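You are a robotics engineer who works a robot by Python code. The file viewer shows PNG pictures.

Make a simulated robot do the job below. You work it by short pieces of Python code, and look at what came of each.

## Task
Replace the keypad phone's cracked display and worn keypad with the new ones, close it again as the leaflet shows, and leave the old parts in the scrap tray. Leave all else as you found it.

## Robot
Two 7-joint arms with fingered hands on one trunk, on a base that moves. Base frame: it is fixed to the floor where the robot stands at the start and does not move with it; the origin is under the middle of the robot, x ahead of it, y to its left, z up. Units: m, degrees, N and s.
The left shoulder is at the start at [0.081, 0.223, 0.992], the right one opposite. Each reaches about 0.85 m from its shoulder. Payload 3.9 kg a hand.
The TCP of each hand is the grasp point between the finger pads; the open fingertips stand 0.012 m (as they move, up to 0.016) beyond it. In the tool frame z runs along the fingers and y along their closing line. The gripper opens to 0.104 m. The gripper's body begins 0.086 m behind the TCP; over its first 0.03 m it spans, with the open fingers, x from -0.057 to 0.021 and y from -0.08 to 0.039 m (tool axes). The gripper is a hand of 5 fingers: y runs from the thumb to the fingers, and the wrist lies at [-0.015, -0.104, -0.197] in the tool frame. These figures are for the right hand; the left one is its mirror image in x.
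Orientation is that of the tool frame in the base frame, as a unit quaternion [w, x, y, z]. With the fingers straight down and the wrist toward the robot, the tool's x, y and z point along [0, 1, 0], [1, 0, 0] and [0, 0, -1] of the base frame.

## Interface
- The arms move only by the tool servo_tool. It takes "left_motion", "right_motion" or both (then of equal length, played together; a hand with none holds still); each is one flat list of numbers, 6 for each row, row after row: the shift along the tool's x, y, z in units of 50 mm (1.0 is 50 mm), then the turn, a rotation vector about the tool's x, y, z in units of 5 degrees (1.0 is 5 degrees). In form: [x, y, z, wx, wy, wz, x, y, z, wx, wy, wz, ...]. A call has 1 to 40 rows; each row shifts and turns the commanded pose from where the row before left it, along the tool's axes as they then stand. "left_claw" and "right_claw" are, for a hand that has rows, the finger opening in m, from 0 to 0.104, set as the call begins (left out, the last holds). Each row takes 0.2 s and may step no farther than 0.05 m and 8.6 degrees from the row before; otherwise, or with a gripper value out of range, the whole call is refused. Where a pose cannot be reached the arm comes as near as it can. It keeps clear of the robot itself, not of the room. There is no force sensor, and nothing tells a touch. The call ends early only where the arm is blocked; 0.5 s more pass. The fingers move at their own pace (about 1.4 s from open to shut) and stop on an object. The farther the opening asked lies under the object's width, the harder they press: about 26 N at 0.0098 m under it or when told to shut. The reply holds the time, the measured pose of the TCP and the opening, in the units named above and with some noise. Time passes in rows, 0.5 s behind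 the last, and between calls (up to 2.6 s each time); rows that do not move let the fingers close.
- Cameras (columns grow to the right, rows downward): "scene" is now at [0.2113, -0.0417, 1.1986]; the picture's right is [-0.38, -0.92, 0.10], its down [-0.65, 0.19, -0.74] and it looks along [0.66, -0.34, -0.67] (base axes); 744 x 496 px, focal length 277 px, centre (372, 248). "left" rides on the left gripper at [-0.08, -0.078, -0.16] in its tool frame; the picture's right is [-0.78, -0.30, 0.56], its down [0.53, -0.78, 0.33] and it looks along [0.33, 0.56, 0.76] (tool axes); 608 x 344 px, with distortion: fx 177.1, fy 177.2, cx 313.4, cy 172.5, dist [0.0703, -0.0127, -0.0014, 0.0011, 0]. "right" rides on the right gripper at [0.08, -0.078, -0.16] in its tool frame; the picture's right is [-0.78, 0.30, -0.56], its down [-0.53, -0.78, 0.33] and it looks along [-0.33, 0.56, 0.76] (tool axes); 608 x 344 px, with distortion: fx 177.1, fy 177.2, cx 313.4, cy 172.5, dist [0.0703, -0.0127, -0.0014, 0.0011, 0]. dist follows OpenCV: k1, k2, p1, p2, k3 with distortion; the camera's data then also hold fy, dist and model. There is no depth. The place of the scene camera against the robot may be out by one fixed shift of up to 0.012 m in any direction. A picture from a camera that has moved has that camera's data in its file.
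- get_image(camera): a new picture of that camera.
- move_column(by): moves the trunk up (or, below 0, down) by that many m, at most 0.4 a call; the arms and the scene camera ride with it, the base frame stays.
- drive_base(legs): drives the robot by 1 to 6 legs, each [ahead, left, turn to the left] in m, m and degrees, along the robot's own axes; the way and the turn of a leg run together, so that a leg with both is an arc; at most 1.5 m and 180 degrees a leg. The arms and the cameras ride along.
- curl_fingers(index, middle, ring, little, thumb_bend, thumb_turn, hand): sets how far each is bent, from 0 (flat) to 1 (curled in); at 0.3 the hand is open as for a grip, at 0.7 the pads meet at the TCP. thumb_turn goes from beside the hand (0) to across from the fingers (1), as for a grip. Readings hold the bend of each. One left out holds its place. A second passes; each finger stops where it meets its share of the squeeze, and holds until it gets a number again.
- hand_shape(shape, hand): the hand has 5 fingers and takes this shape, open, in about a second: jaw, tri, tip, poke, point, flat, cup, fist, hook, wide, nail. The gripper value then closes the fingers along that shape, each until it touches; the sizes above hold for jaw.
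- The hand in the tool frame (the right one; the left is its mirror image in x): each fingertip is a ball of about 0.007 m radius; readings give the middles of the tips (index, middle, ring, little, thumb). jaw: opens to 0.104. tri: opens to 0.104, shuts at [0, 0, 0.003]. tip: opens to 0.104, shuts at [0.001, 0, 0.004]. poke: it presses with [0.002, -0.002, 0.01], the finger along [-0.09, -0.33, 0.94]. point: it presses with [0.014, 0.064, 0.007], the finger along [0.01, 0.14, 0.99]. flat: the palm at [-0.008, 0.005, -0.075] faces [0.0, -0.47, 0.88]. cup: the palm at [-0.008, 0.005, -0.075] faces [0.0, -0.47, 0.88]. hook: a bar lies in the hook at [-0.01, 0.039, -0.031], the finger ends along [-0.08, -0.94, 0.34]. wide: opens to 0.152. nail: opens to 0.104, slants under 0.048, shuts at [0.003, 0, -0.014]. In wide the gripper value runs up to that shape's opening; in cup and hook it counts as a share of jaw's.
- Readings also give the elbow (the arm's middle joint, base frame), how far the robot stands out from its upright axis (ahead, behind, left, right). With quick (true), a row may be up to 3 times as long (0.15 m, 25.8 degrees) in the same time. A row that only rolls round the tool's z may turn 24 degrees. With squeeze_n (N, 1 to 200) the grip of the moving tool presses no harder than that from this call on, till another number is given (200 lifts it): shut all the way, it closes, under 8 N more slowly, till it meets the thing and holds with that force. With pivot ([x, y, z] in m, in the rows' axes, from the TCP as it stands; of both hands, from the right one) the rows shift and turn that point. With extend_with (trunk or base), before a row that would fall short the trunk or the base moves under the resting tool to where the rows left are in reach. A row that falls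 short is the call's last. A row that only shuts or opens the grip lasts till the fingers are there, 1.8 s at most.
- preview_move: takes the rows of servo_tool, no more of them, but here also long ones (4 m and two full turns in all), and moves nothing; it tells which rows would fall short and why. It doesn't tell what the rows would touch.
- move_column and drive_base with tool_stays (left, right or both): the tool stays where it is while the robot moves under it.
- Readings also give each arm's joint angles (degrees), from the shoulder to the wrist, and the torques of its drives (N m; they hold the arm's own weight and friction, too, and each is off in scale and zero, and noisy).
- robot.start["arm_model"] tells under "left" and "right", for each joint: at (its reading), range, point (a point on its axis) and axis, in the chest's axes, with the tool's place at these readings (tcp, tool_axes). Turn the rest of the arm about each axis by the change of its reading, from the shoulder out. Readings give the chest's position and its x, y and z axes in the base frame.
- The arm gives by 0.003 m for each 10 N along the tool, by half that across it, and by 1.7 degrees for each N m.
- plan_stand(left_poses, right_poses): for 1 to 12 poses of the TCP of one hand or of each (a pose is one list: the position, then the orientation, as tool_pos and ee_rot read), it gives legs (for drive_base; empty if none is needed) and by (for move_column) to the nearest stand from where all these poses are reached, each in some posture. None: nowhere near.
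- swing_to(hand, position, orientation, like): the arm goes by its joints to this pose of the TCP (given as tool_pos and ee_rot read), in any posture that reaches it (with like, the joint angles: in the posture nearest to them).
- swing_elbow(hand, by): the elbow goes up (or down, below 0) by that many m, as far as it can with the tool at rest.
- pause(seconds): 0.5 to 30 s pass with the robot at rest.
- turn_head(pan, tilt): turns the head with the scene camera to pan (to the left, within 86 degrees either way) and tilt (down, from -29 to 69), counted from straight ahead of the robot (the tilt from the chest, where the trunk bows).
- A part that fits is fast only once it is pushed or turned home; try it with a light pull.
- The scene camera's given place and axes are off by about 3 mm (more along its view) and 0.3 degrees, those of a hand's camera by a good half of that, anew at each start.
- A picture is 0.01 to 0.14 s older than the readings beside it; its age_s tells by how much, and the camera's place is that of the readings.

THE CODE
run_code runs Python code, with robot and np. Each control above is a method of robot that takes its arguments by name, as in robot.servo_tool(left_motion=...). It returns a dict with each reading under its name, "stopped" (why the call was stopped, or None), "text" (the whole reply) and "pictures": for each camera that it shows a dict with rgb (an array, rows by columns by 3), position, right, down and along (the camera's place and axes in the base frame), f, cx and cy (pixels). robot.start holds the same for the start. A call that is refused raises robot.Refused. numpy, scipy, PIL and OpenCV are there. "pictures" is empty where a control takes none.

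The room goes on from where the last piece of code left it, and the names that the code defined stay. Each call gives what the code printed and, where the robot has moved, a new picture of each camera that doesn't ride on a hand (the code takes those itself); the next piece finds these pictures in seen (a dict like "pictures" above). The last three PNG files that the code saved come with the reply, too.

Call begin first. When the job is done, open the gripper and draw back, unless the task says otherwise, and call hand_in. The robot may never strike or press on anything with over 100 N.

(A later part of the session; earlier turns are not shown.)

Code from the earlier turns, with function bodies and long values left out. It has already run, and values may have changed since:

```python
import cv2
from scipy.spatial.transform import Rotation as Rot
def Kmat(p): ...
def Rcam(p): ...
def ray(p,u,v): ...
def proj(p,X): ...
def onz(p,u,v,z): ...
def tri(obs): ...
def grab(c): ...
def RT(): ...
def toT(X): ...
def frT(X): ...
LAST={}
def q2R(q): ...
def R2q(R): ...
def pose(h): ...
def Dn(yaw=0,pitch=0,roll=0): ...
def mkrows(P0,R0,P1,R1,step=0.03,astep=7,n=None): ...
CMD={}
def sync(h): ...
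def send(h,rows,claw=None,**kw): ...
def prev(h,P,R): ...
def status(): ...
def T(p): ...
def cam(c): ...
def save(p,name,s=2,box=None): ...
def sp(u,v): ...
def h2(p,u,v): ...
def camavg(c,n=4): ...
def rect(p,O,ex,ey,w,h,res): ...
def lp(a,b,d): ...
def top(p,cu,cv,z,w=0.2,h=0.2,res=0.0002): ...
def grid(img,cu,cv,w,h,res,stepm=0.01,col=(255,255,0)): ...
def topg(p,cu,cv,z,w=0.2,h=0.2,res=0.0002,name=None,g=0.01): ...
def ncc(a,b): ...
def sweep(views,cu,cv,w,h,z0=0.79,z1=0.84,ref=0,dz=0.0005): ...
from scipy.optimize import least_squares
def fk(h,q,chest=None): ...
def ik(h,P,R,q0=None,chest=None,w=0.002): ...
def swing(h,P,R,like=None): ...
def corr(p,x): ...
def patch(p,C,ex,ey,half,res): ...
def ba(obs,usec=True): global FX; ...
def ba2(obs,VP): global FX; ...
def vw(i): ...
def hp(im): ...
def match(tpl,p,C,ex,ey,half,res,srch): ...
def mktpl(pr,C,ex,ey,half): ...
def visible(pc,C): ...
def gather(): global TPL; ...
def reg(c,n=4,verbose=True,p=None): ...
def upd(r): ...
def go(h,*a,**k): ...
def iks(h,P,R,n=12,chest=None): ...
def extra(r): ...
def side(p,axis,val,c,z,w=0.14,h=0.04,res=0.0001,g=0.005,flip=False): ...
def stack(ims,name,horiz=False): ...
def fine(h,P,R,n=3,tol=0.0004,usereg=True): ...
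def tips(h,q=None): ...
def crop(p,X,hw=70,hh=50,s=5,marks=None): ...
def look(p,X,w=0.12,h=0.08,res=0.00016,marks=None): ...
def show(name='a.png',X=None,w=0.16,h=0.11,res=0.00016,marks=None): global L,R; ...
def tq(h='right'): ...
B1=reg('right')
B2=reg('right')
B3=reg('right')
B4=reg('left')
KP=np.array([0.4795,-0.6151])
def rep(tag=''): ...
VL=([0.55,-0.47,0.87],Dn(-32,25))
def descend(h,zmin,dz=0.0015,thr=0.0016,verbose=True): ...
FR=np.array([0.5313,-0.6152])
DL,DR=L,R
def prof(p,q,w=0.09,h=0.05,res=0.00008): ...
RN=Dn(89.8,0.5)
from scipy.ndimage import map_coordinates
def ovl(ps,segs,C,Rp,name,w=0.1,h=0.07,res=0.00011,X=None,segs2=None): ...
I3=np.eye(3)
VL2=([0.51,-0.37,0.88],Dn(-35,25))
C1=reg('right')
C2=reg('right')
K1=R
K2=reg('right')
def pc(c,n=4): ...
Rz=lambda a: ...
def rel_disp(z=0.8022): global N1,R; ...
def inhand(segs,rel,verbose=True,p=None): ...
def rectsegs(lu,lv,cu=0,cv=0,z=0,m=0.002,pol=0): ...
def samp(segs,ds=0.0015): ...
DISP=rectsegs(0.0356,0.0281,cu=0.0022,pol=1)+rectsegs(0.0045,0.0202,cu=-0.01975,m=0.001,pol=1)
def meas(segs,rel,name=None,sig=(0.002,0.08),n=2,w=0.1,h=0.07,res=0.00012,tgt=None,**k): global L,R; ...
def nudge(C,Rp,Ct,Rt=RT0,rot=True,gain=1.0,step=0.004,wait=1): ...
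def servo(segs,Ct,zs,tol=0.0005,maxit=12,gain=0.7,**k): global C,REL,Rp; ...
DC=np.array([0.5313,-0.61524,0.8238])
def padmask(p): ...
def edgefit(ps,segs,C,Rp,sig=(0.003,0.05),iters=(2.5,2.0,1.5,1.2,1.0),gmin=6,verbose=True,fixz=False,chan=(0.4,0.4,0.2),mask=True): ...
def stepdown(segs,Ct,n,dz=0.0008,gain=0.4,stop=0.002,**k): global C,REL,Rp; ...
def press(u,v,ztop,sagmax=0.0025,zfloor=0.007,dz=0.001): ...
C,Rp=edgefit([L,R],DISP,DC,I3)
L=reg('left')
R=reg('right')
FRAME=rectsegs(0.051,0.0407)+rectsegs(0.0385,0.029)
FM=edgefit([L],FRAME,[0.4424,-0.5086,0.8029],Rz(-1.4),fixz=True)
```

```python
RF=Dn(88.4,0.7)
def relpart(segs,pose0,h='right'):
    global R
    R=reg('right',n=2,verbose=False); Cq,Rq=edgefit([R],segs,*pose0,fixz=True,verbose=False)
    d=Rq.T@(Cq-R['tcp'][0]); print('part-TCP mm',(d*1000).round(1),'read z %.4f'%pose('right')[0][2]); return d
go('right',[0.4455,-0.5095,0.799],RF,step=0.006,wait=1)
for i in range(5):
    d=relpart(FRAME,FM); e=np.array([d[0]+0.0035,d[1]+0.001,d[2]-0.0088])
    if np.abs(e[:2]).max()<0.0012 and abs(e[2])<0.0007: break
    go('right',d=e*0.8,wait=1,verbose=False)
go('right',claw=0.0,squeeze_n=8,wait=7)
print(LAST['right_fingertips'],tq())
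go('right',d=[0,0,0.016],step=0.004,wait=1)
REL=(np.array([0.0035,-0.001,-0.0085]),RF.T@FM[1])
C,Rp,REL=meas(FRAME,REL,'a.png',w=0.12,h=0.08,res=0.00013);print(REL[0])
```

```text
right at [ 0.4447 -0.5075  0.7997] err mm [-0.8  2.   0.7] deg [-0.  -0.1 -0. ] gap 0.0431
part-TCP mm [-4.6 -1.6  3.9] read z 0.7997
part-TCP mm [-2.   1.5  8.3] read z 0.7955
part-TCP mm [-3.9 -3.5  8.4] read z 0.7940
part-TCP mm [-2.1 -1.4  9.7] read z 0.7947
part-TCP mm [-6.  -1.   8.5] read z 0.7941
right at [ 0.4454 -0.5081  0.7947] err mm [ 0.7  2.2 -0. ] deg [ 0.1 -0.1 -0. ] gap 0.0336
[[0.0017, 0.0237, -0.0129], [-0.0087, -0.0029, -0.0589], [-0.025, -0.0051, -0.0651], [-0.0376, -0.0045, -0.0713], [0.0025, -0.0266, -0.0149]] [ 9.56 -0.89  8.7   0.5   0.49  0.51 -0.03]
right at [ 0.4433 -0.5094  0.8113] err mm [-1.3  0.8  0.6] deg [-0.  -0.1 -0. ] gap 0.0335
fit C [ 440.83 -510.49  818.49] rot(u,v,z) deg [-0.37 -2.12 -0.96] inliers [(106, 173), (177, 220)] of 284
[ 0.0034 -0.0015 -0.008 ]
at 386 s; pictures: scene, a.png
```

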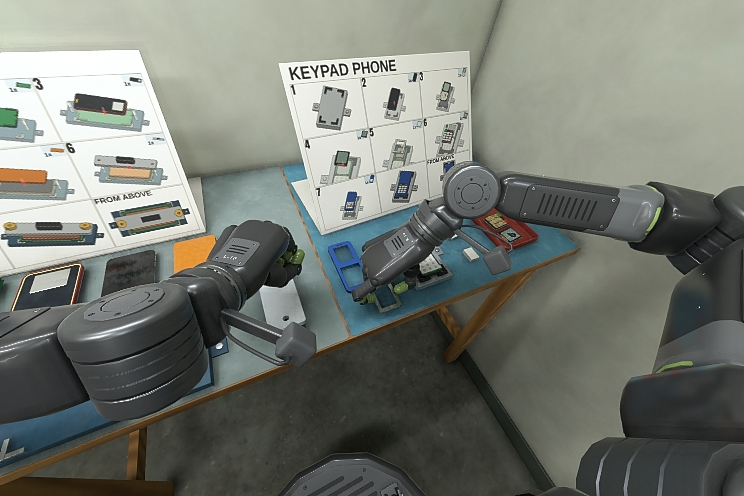

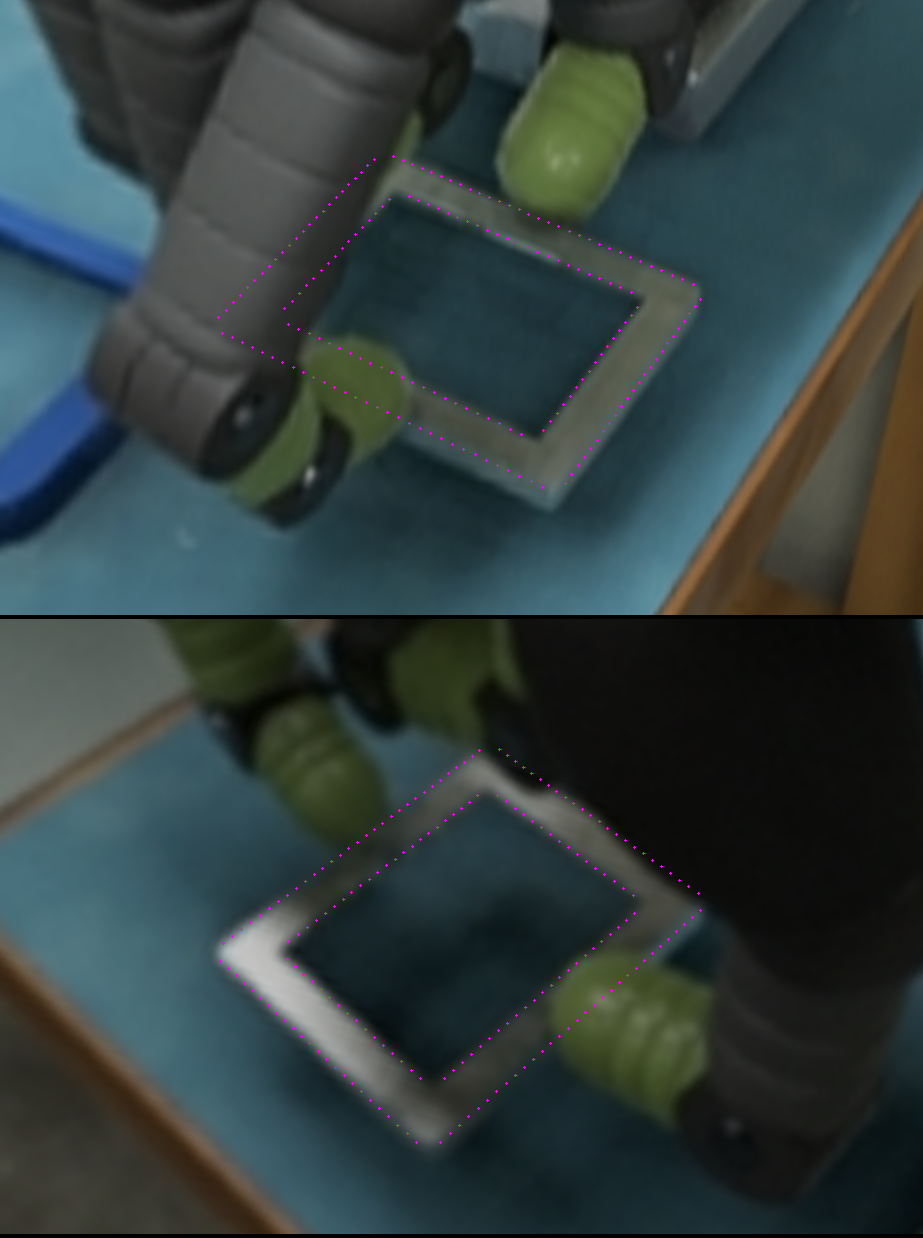

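```python
FT=edgefit([DL,DR],FRAME,[*FR,0.8246],I3); edgefit([B1,B2,B3,B4],FRAME,[*FR,0.8246],I3)
go('right',d=[0,0,0.035],step=0.01)
go('right',[0.5345,-0.614,0.842],RN,step=0.02,wait=1)
go('left',*VL,wait=1)
C,Rp,REL=meas(FRAME,REL);print(REL[0])
FC=np.array([0.53127,-0.61522,0.8247])
nudge(C,Rp,[FC[0],FC[1],0.838]); C,Rp,REL=meas(FRAME,REL);print(REL[0])
nudge(C,Rp,[FC[0],FC[1],0.831]); C,Rp,REL=meas(FRAME,REL,'a.png');print(REL[0])
```

```text
fit C [ 531.26 -615.18  824.8 ] rot(u,v,z) deg [ 0.75  0.72 -0.17] inliers [(194, 237), (189, 259)] of 284
fit C [ 531.25 -615.25  824.62] rot(u,v,z) deg [0.57 0.68 0.01] inliers [(235, 281), (232, 282), (229, 284), (212, 283)] of 284
right at [ 0.444  -0.5104  0.8454] err mm [-0.6 -0.1 -0.3] deg [-0.  -0.1 -0. ] gap 0.0335
right at [ 0.5339 -0.6135  0.8403] err mm [-0.6  0.5 -1.7] deg [0.1 0.  0.1] gap 0.0335
left at [ 0.5506 -0.4703  0.8707] err mm [ 0.6 -0.3  0.7] deg [-0.1 -0.2 -0.3] gap 0.0
fit C [ 529.85 -614.53  848.12] rot(u,v,z) deg [-0.62 -1.89 -0.73] inliers [(128, 215), (171, 221)] of 284
[ 0.0033 -0.0015 -0.0078]
fit C [ 531.46 -614.98  837.34] rot(u,v,z) deg [0.57 0.65 0.34] inliers [(123, 191), (137, 219)] of 284
[ 0.0034 -0.0025 -0.0075]
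fit C [ 532.12 -615.14  831.75] rot(u,v,z) deg [1.33 1.14 1.29] inliers [(108, 182), (125, 210)] of 284
[ 0.0032 -0.0009 -0.0055]
at 392 s; pictures: scene, a.png
```

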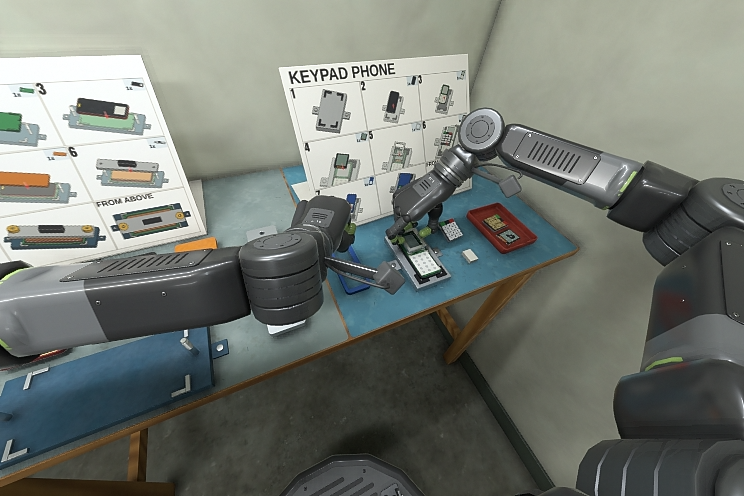

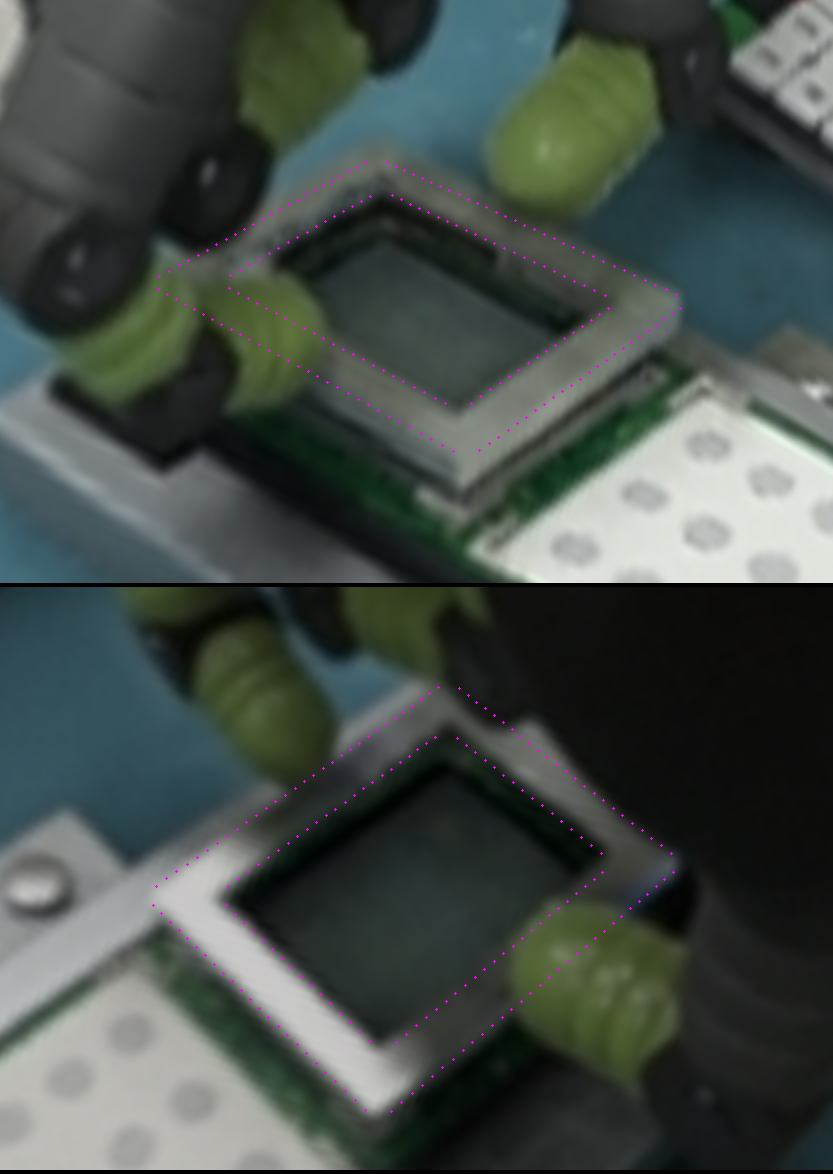

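```python
WIN=rectsegs(0.0385,0.029,pol=-1)
FRAME2=WIN+rectsegs(0.051,0.0407)
print('ref'); edgefit([DL,DR],WIN,[*FR,0.8246],I3); edgefit([DL,DR],FRAME2,[*FR,0.8246],I3)
upd(robot.pause(seconds=0.5))
L=reg('left',n=6);R=reg('right',n=6)
print('cam in tool',R['read'][1].T@(R['raw']['position']-R['read'][0]),DR['read'][1].T@(DR['raw']['position']-DR['read'][0]))
for sg in (WIN,FRAME2):
    for ps in ([L,R],[L],[R]): edgefit(ps,sg,C,I3,sig=(0.003 if len(ps)>1 else 0.0005,0.08))
C,Rp=edgefit([L,R],FRAME2,C,I3,sig=(0.003,0.08))
stack([topg(p,0.531,-0.615,C[2],0.056,0.066,0.0001) for p in (L,R)],'a.png',True)
print(LAST['right_fingertips'],R['tcp'][1].T@(C-R['tcp'][0]))
```

```text
ref
fit C [ 531.63 -615.17  824.83] rot(u,v,z) deg [ 0.09  0.67 -0.18] inliers [(80, 92), (80, 114)] of 118
fit C [ 531.26 -615.18  824.8 ] rot(u,v,z) deg [ 0.74  0.71 -0.16] inliers [(190, 237), (189, 258)] of 284
left reg n 21 in 20 med 0.1 true tcp [ 0.5497 -0.4698  0.8708] minus read mm [-0.9  0.7  0.3]
right reg n 16 in 15 med 0.21 true tcp [ 0.5353 -0.6141  0.8265] minus read mm [0.4 0.2 1. ]
cam in tool [ 0.0804 -0.0774 -0.158 ] [ 0.0798 -0.0784 -0.1601]
fit C [ 532.24 -614.96  831.94] rot(u,v,z) deg [ 2.22 -1.09  1.08] inliers [(60, 93), (67, 92)] of 118
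fit C [ 531.94 -615.23  831.59] rot(u,v,z) deg [1.33 1.16 0.85] inliers [(84, 94)] of 118
fit C [ 532.18 -614.55  832.09] rot(u,v,z) deg [-1.47 -2.94 -0.45] inliers [(88, 96)] of 118
fit C [ 531.9  -614.92  831.89] rot(u,v,z) deg [1.1  1.03 0.64] inliers [(108, 184), (141, 199)] of 284
fit C [ 531.99 -614.39  831.  ] rot(u,v,z) deg [-4.35 -1.34  2.24] inliers [(83, 154)] of 284
fit C [ 532.23 -614.76  832.11] rot(u,v,z) deg [-0.02 -1.97 -0.49] inliers [(161, 202)] of 284
fit C [ 531.9  -614.92  831.89] rot(u,v,z) deg [1.1  1.03 0.64] inliers [(108, 184), (141, 199)] of 284
[[0.0017, 0.0237, -0.0129], [-0.0087, -0.0029, -0.0589], [-0.0258, -0.0043, -0.0659], [-0.0376, -0.0045, -0.0713], [0.0025, -0.0266, -0.0149]] [ 0.0035 -0.0007 -0.0053]
at 393 s; pictures: scene, a.png
```

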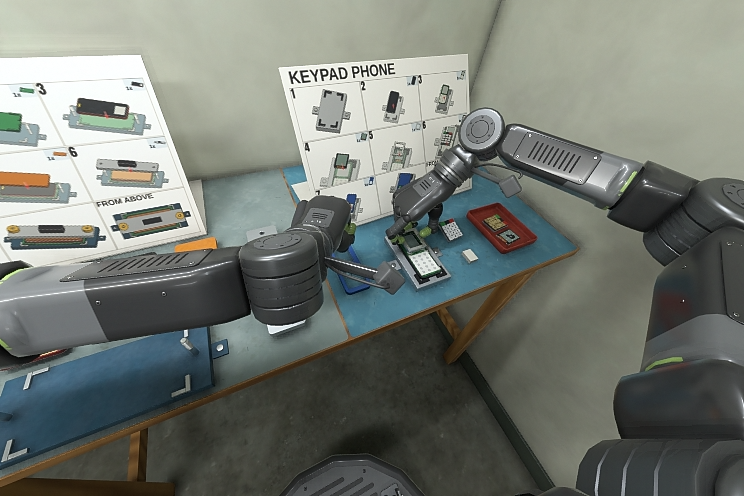

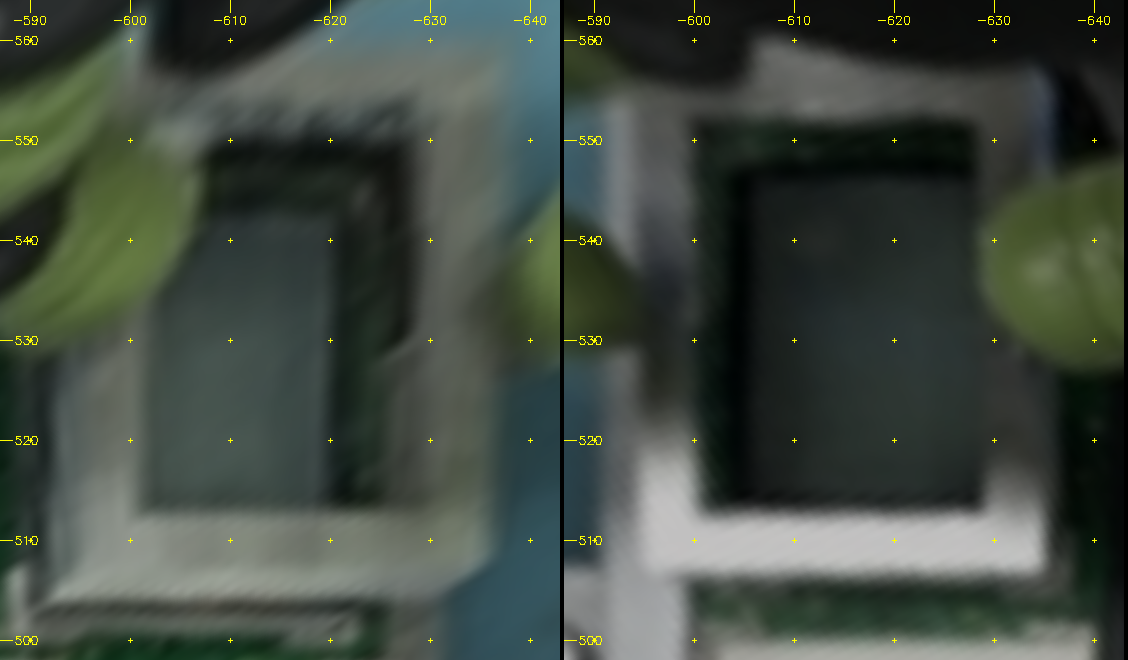

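```python
vs=[DR,B1,B2,B3,C1,C2,K1,K2]
tc=np.array([v['read'][1].T@(v['pre']['position']-v['read'][0]) for v in vs]); print(tc*1000)
TC=np.median(tc,0); RC=Rot.from_matrix([v['read'][1].T@Rcam(v['pre']) for v in vs]).mean().as_matrix()
_reg=reg
def reg(c,n=4,verbose=True,p=None):
    q=_reg(c,n,False,p)
    if c=='right':
        Rr=Rcam(q)@RC.T; q['tcp']=(q['position']-Rr@TC,Rr)
    return q
R=reg('right');P,Rr=R['tcp'];REL=(Rr.T@(C-P),Rr.T@Rp);print(REL[0])
nudge(C,Rz(0.6),[FC[0],FC[1],0.830])
C,Rp,REL=meas(FRAME2,REL,sig=(0.001,0.02));print(REL[0])
print(servo(FRAME2,FC,[0.8285,0.8268],tol=0.0005,maxit=10,sig=(0.001,0.02)))
ovl([L,R],FRAME2,C,Rp,'a.png',0.1,0.07,0.00012)
stack([topg(p,0.531,-0.615,C[2],0.056,0.066,0.0001) for p in (L,R)],'b.png',True)
```

```text
[[  79.4039  -79.4787 -158.3135]
 [  80.1929  -78.5093 -158.1253]
 [  80.6782  -80.2397 -158.3515]
 [  80.6556  -78.681  -158.1051]
 [  78.8205  -80.3558 -157.5818]
 [  79.3025  -80.1044 -157.1184]
 [  78.7987  -79.7022 -156.524 ]
 [  79.5843  -78.683  -157.5866]]
[ 0.0033 -0.0015 -0.007 ]
fit C [ 531.02 -615.14  830.94] rot(u,v,z) deg [-0.14 -1.4  -1.15] inliers [(138, 194), (145, 198)] of 284
[ 0.0037 -0.0015 -0.0078]
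it 0 aim z 0.8285 err mm [-0.37 -0.67  4.13] rot [-0.4 -1.8 -1.7] sag -0.3 [12.31 10.41  0.87  0.36]
it 1 aim z 0.8285 err mm [ 0.07 -0.33  3.56] rot [-0.3 -1.8 -1.7] sag -0.5 [12.51 10.45  0.87  0.32]
it 2 aim z 0.8268 err mm [0.63 0.21 2.24] rot [-0.3 -1.3 -1.5] sag -0.1 [12.37 10.24  0.85  0.33]
it 3 aim z 0.8268 err mm [-0.15  0.09  2.47] rot [-0.1 -1.7 -1.7] sag -0.0 [13.33 10.52  0.84  0.23]
True
at 395 s; pictures: scene, a.png, b.png
```

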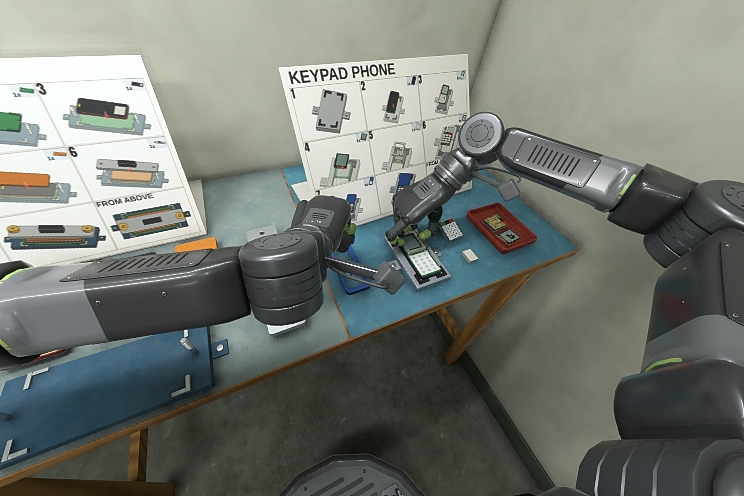

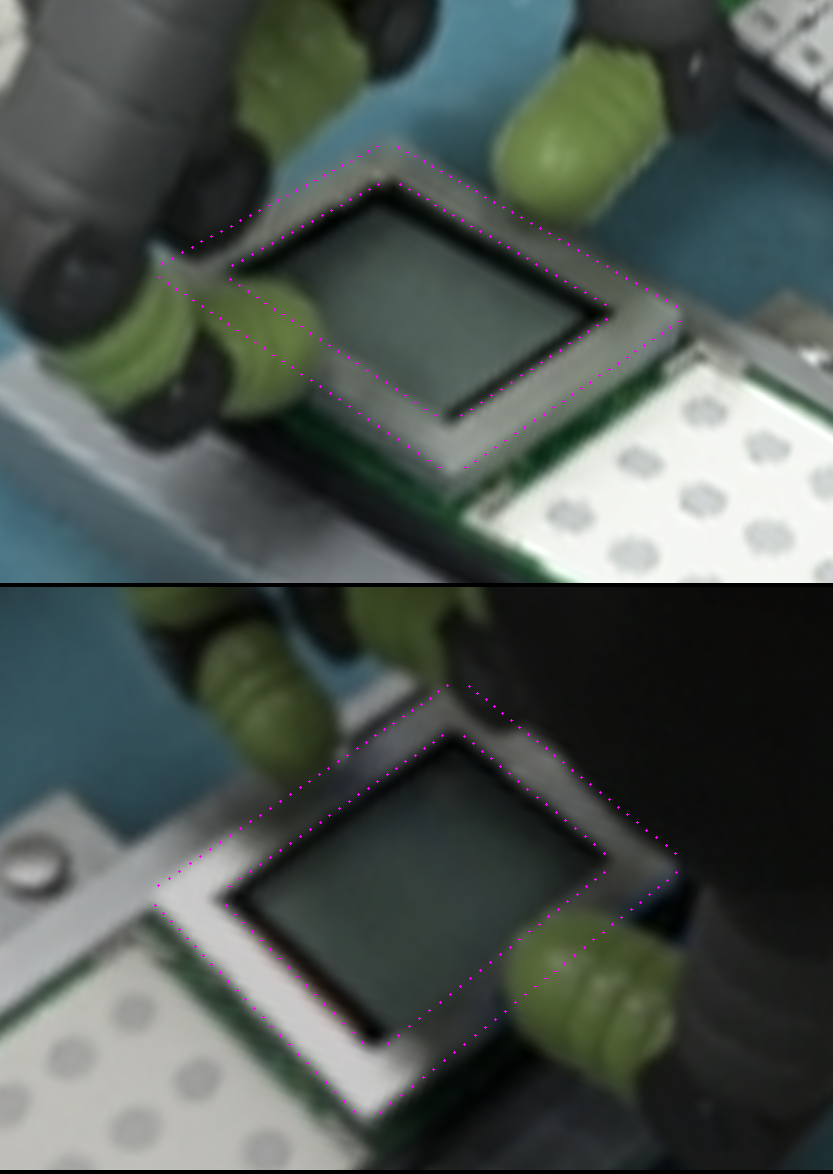

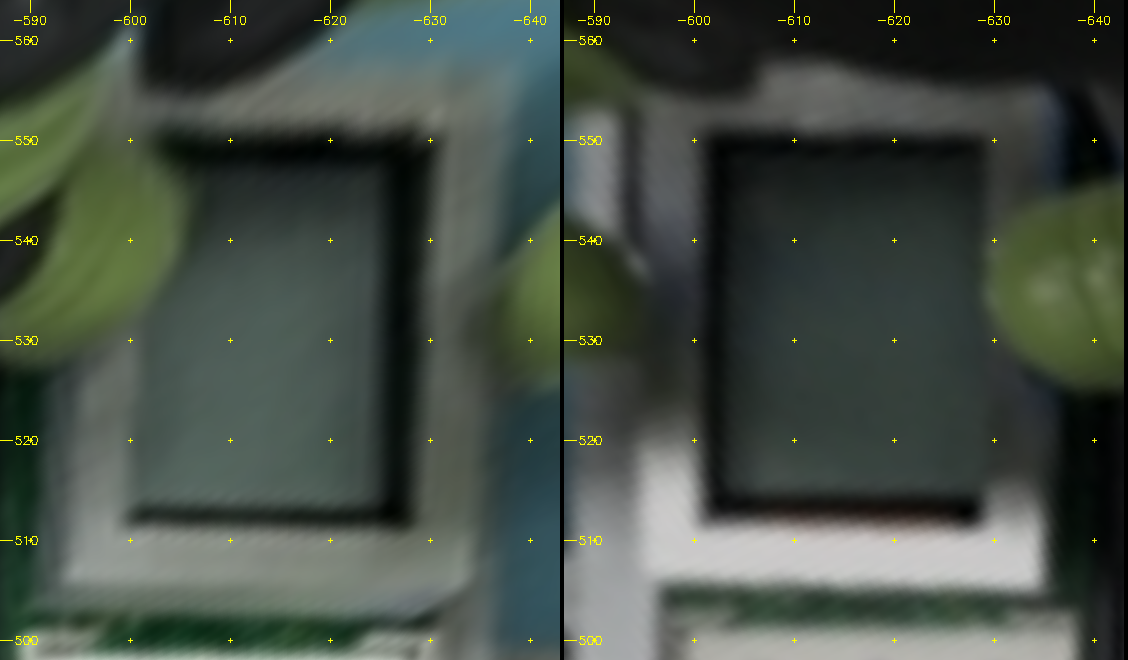

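```python
RFt=Rot.from_rotvec(np.radians([0.5,0.5,-0.15])).as_matrix()
for i in range(3):
    nudge(C,Rp,[FC[0],FC[1],0.8275],Rt=RFt,gain=0.8)
    C,Rp,REL=meas(FRAME2,REL,sig=(0.001,0.03),n=4)
    if np.degrees(Rot.from_matrix(Rp@RFt.T).magnitude())<0.8: break
print(servo(FRAME2,FC,[0.8265],tol=0.0004,maxit=8,sig=(0.001,0.02)))
stack([topg(p,0.531,-0.615,C[2],0.056,0.066,0.0001) for p in (L,R)],'b.png',True)
```

```text
fit C [ 531.43 -614.54  826.82] rot(u,v,z) deg [-0.06  0.14 -0.06] inliers [(163, 214), (180, 201)] of 284
it 0 aim z 0.8265 err mm [-0.29 -0.3   2.53] rot [ 0.1 -0.1 -0.1] sag -0.1 [13.43 10.32  0.96  0.17]
it 1 aim z 0.8265 err mm [0.55 0.21 1.27] rot [0.1 0.4 1. ] sag -0.6 [12.86 10.24  0.92  0.26]
it 2 aim z 0.8265 err mm [-0.24  0.08  1.65] rot [ 0.2 -0.3  1. ] sag -0.6 [13.56 10.46  0.91  0.2 ]
True
at 398 s; pictures: scene, b.png
```

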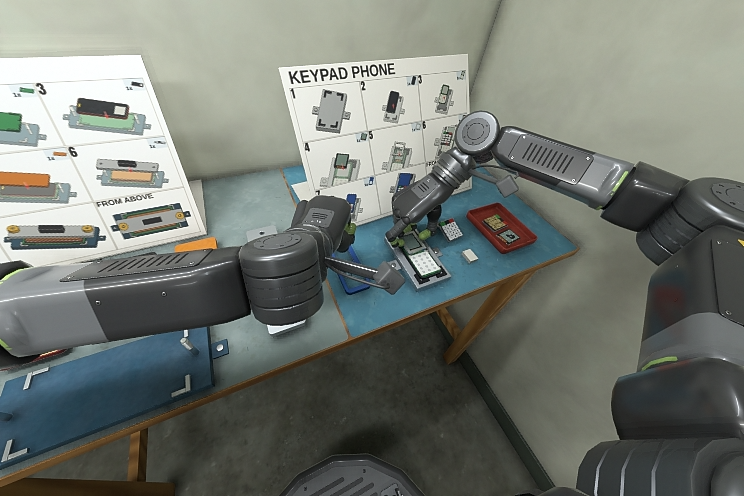

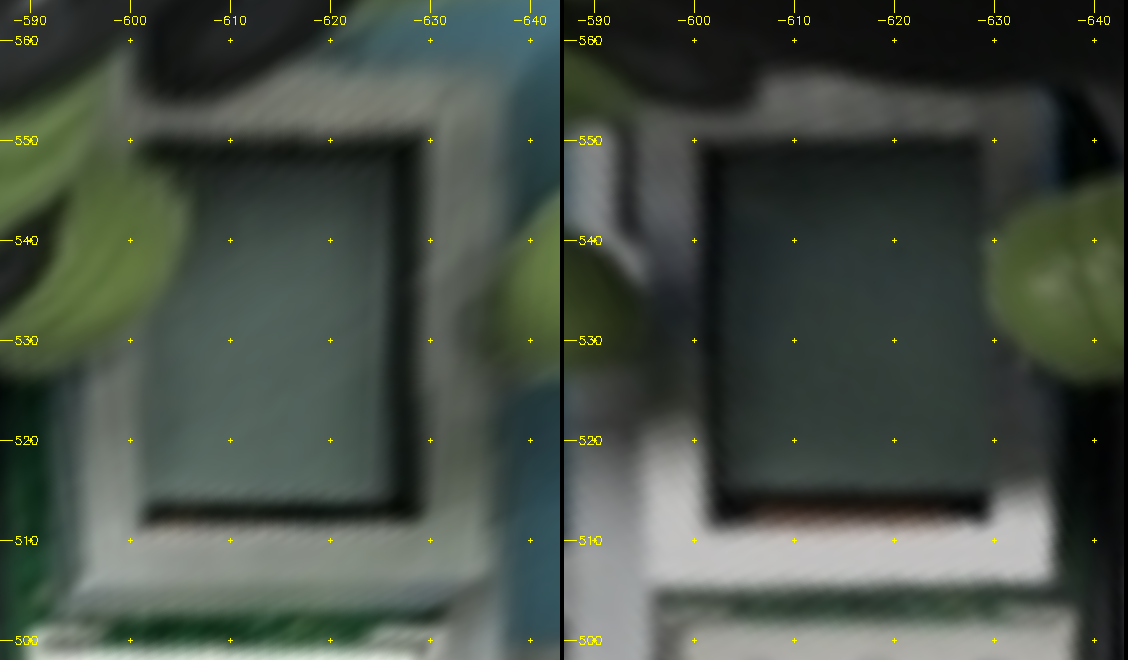

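```python
nudge(C,Rz(1.0),[FC[0],FC[1],0.8263],gain=0.8)
C,Rp,REL=meas(FRAME2,REL,sig=(0.001,0.03),n=4)
stepdown(FRAME2,FC,6,sig=(0.001,0.03))
stack([topg(p,0.531,-0.615,C[2],0.056,0.066,0.0001) for p in (L,R)],'b.png',True)
```

```text
fit C [ 531.06 -615.44  826.02] rot(u,v,z) deg [ 0.38 -0.27  0.18] inliers [(163, 206), (175, 191)] of 284
err mm [ 1.03 -0.26  0.95] rot [0.4 0.9 0.2] sag 0.4 [12.52 10.78  0.94  0.19] tcp z 0.8175 0.0335
err mm [ 0.32 -0.17  0.7 ] rot [0.3 0.6 0.3] sag 0.8 [12.79 10.28  0.79  0.29] tcp z 0.8172 0.0335
err mm [ 0.17 -0.33 -0.16] rot [0.3 0.5 0.1] sag -0.1 [12.1  10.08  0.5   0.21] tcp z 0.8162 0.0335
err mm [ 0.03 -0.06 -0.08] rot [0.3 0.5 0.1] sag 0.7 [11.16  8.95  0.12  0.31] tcp z 0.8163 0.0336
err mm [ 0.03 -0.02 -0.13] rot [0.3 0.6 0.2] sag 1.4 [10.34  7.93  0.22 -0.06] tcp z 0.8162 0.0336
err mm [ 0.02  0.   -0.09] rot [0.3 0.5 0.3] sag 2.2 [10.44  7.92  0.27  0.11] tcp z 0.8161 0.0337
at 401 s; pictures: scene, b.png
```

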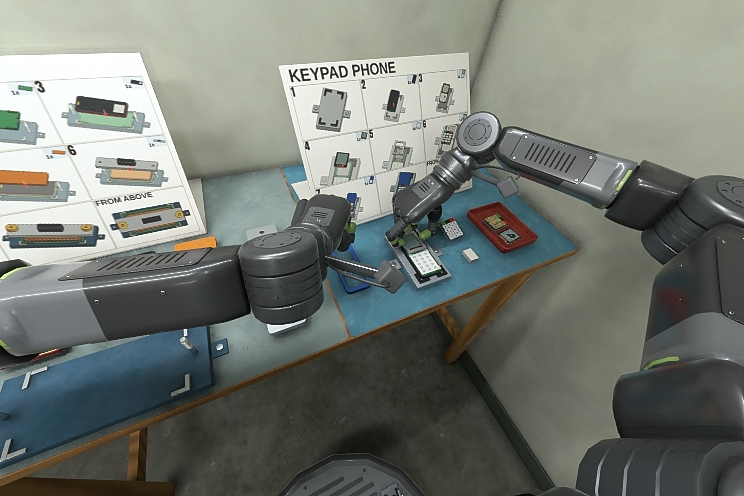

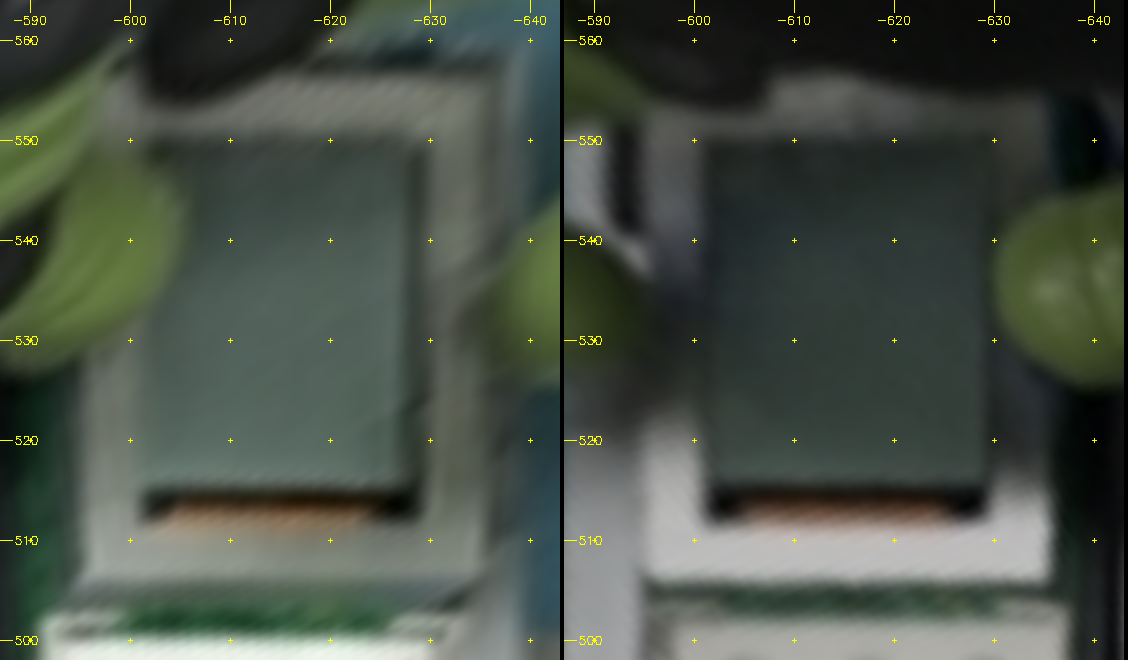

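```python
go('right',d=[0,0,-0.001],wait=1); print(tq())
go('right',d=[0,0,0.003],claw=0.0,squeeze_n=1.5,wait=5); print(tq())
for i in range(5):
    go('right',d=[0,0,0.001],verbose=False)
    L=reg('left',n=2);R=reg('right',n=2)
    C,Rp=edgefit([L,R],FRAME2,C,Rp,sig=(0.001,0.03),verbose=False)
    print('frame err',((C-FC)*1000).round(2),np.degrees(Rot.from_matrix(Rp).as_rotvec()).round(1),'tcp z %.4f'%R['tcp'][0][2],'cmd %.4f'%CMD['right'][0][2],LAST['right_finger_gap'],tq()[[0,2,4,5]])
    if C[2]-FC[2]>0.0006 or R['tcp'][0][2]>0.8195: break
```

```text
right at [ 0.5342 -0.6153  0.8165] err mm [ 0.1 -0.5  3. ] deg [ 0.1 -0.5  0.1] gap 0.034
[10.09 -1.97  7.32  0.32  0.32  0.2  -0.03]
right at [ 0.5339 -0.6139  0.8165] err mm [-0.2  0.9 -0. ] deg [ 0.1 -0.2  0.1] gap 0.0342
[12.51 -1.88 10.05 -0.29  0.89  0.59  0.02]
frame err [0.05 0.02 0.  ] [0.4 0.2 0.4] tcp z 0.8167 cmd 0.8175 0.0335 [13.22 10.7   1.47  0.32]
frame err [0.04 0.01 0.02] [0.3 0.3 0.3] tcp z 0.8169 cmd 0.8185 0.0333 [13.29 11.34  1.51  0.42]
frame err [-0.02 -0.05 -0.01] [0.2 0.6 0.3] tcp z 0.8179 cmd 0.8195 0.0325 [14.18 11.9   1.6   0.54]
frame err [ 0.01 -0.1  -0.12] [0.3 0.7 0.1] tcp z 0.8197 cmd 0.8205 0.0322 [13.51 11.06  1.48  0.23]
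at 406 s; pictures: scene
```

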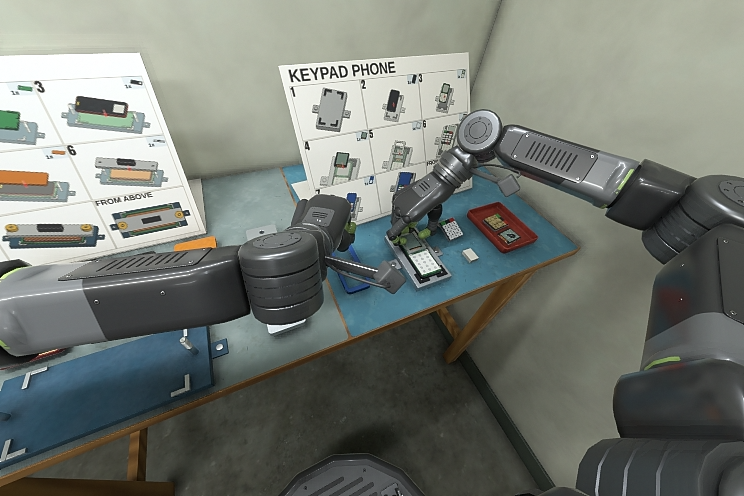

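```python
go('right',claw=0.044,squeeze_n=8,wait=4)
go('right',d=[0,0,0.045],R=RN,step=0.008)
L=reg('left');R=reg('right')
edgefit([L,R],FRAME2,FC,I3)
def ridgefit(ps,segs,C,Rp,sig=(0.003,0.08),iters=(2.5,2.0,1.5,1.2,1.0),verbose=True,fixz=False):
    from scipy.ndimage import spline_filter
    M,Tn,_=samp(segs,0.001); C=np.array(C,float); C0,R0=C.copy(),Rp.copy()
    sp_=[spline_filter(cv2.GaussianBlur(p['rgb'].astype(np.float32)@np.array([.45,.45,.1],np.float32),(0,0),0.4),3) for p in ps]; mk=[padmask(p) for p in ps]
    for rad in iters:
        data=[]
        for p,sf,mm in zip(ps,sp_,mk):
            X=C+M@Rp.T; uv=proj(p,X); t=proj(p,X+0.0005*Tn@Rp.T)-uv; t/=np.linalg.norm(t,axis=1,keepdims=True); nn=np.c_[-t[:,1],t[:,0]]
            s=np.arange(-rad-1.4,rad+1.41,0.1); pts=uv[:,None,:]+s[None,:,None]*nn[:,None,:]
            pr=map_coordinates(sf,[pts[...,1],pts[...,0]],order=3,mode='nearest',prefilter=False)
            g=((pr[:,26:]+pr[:,:-26])/2-pr[:,13:-13])/(pr.mean(1,keepdims=True)+5); sc=s[13:-13]
            loc=np.zeros_like(g,bool); loc[:,1:-1]=(g[:,1:-1]>=g[:,:-2])&(g[:,1:-1]>g[:,2:])
            sco=np.where(loc,g*np.exp(-0.5*(sc/rad)**2),0); k=sco.argmax(1); gg=g[np.arange(len(k)),k]
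            ok=(sco.max(1)>0)&(gg>0.04)&(pr.mean(1)>35)&(uv[:,0]>3)&(uv[:,0]<sf.shape[1]-4)&(uv[:,1]>3)&(uv[:,1]<sf.shape[0]-4)
            ok&=~mm[np.clip(uv[:,1].round().astype(int),0,sf.shape[0]-1),np.clip(uv[:,0].round().astype(int),0,sf.shape[1]-1)]
            data.append((p,ok,uv+sc[k][:,None]*nn,nn))
        def f(x):
            Cn=C+x[:3];Rn=Rot.from_rotvec(x[3:]).as_matrix()@Rp; X=Cn+M@Rn.T; r=[]
            for p,ok,q,nn in data:
                if not ok.any(): continue
                e=((proj(p,X[ok])-q[ok])*nn[ok]).sum(1)/0.25; sc=max(1.5,rad*rad*0.6)
                r.append(np.sign(e)*sc*np.sqrt(np.log1p((e/sc)**2)))
            s0=np.array([sig[0]]*3); s1=np.array([sig[1]]*3)
            if fixz: s0[2]=1e-5; s1[:2]=1e-4
            return np.r_[np.concatenate(r),(Cn-C0)/s0*2,Rot.from_matrix(Rn@R0.T).as_rotvec()/s1*2]
        x=least_squares(f,np.zeros(6),x_scale=[.001]*3+[.03]*3).x
        C=C+x[:3];Rp=Rot.from_rotvec(x[3:]).as_matrix()@Rp
    inl=[(int((np.abs(((proj(p,(C+M@Rp.T)[ok])-q[ok])*nn[ok]).sum(1))<0.35).sum()),int(ok.sum())) if ok.any() else 0 for p,ok,q,nn in data]
    if verbose: print('fit C',(C*1000).round(2),'rot(u,v,z) deg',np.degrees(Rot.from_matrix(Rp).as_rotvec()).round(2),'inliers',inl,'of',len(M))
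    return C,Rp
KEYS=[([-0.0205,s*0.006,0],[0.0115,s*0.006,0]) for s in(1,-1)]+[([x,-0.016,0],[x,0.016,0]) for x in(-0.0135,-0.0045,0.0045)]
_edgefit=edgefit
def edgefit(ps,segs,*a,**k): return ridgefit(ps,segs,*a,**k) if segs is KEYS else _edgefit(ps,segs,*a,**k)
print('old keypad'); KT=edgefit([vw(i) for i in (0,1,5,6,11,14)],KEYS,[*KP,0.828],I3); edgefit([B1,B2,B3,B4],KEYS,[*KP,0.828],I3)
print('new keypad')
Rk=Rz(4)@Rot.from_euler('y',-20,degrees=True).as_matrix()
KN=edgefit([K1,K2,vw(0),vw(2),vw(4),vw(11),vw(12)],KEYS,[0.5385,-0.7265,0.8138],Rk)
KN=edgefit([K1,K2,vw(0),vw(2),vw(4),vw(11),vw(12)],KEYS,*KN)
ovl([K1,vw(12)],KEYS+rectsegs(0.045,0.036),*KN,'a.png',0.09,0.065,0.0001)
```

```text
right at [ 0.5332 -0.614   0.8199] err mm [-0.9  0.8 -0.6] deg [-0.  -0.3  0.2] gap 0.0434
right at [ 0.5328 -0.6138  0.8637] err mm [-1.3  1.  -1.8] deg [-0.   0.1 -0. ] gap 0.0434
fit C [ 531.35 -615.32  824.69] rot(u,v,z) deg [0.46 0.38 0.3 ] inliers [(241, 284), (199, 244)] of 284
old keypad
fit C [ 479.5  -615.01  828.17] rot(u,v,z) deg [ 0.37  0.54 -0.17] inliers [(155, 160), (150, 159), (158, 160), (155, 160), (151, 159), (151, 159)] of 160
fit C [ 479.53 -615.07  828.07] rot(u,v,z) deg [ 0.34  0.51 -0.15] inliers [(157, 160), (145, 159), (135, 160), (143, 154)] of 160
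new keypad
fit C [ 537.56 -725.64  813.46] rot(u,v,z) deg [ -1.83 -20.28   4.8 ] inliers [(72, 92), (65, 88), (83, 95), (72, 89), (61, 86), (83, 111), (72, 109)] of 160
fit C [ 537.56 -725.64  813.46] rot(u,v,z) deg [ -1.83 -20.3    4.8 ] inliers [(72, 92), (64, 88), (82, 94), (72, 89), (61, 86), (83, 113), (73, 109)] of 160
at 410 s; pictures: scene, a.png
```

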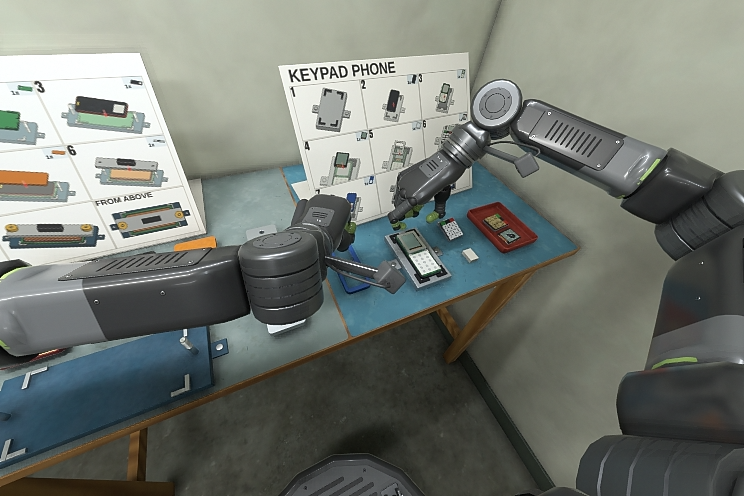

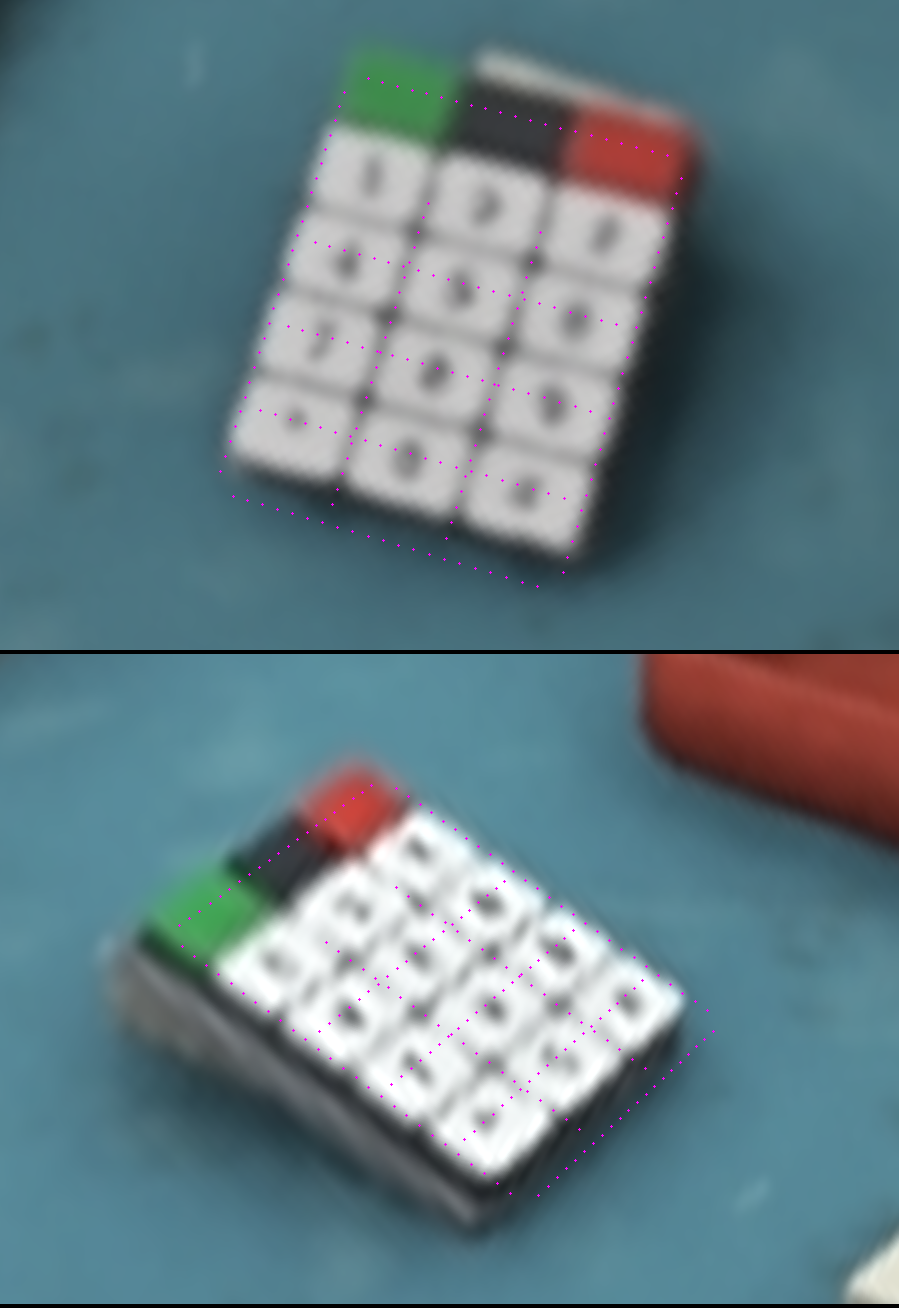

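```python
WHITE=rectsegs(0.036,0.036,cu=-0.0045,pol=1)
def edgefit(ps,segs,C,Rp,**k):
    if segs is KEYS:
        C,Rp=_edgefit(ps,WHITE,C,Rp,sig=k.get('sig',(0.003,0.08)),iters=(3,2,1.5),verbose=False)
        return ridgefit(ps,KEYS,C,Rp,iters=(1.2,1.0,1.0),sig=(0.0007,0.03),verbose=k.get('verbose',True))
    return _edgefit(ps,segs,C,Rp,**k)
vs=[K1,K2,vw(0),vw(2),vw(4),vw(11),vw(12)]
KN=edgefit(vs,KEYS,KN[0]+KN[1]@[0.004,0,0],KN[1])
ovl([K1,vw(12)],KEYS+rectsegs(0.045,0.036),*KN,'a.png',0.09,0.065,0.0001)
stack([side(p,'v',-0.7065,0.545,0.81,w=0.08,h=0.035,res=0.0001) for p in (vw(12),vw(11),vw(13))],'b.png')
print(Rot.from_matrix(KN[1]).as_euler('ZYX',degrees=True))
```

```text
fit C [ 541.17 -725.26  814.78] rot(u,v,z) deg [ -1.52 -20.23   5.13] inliers [(159, 159), (147, 160), (159, 160), (160, 160), (152, 160), (157, 158), (152, 160)] of 160
[  5.6358 -20.1247  -2.5342]
at 410 s; pictures: a.png, b.png
```

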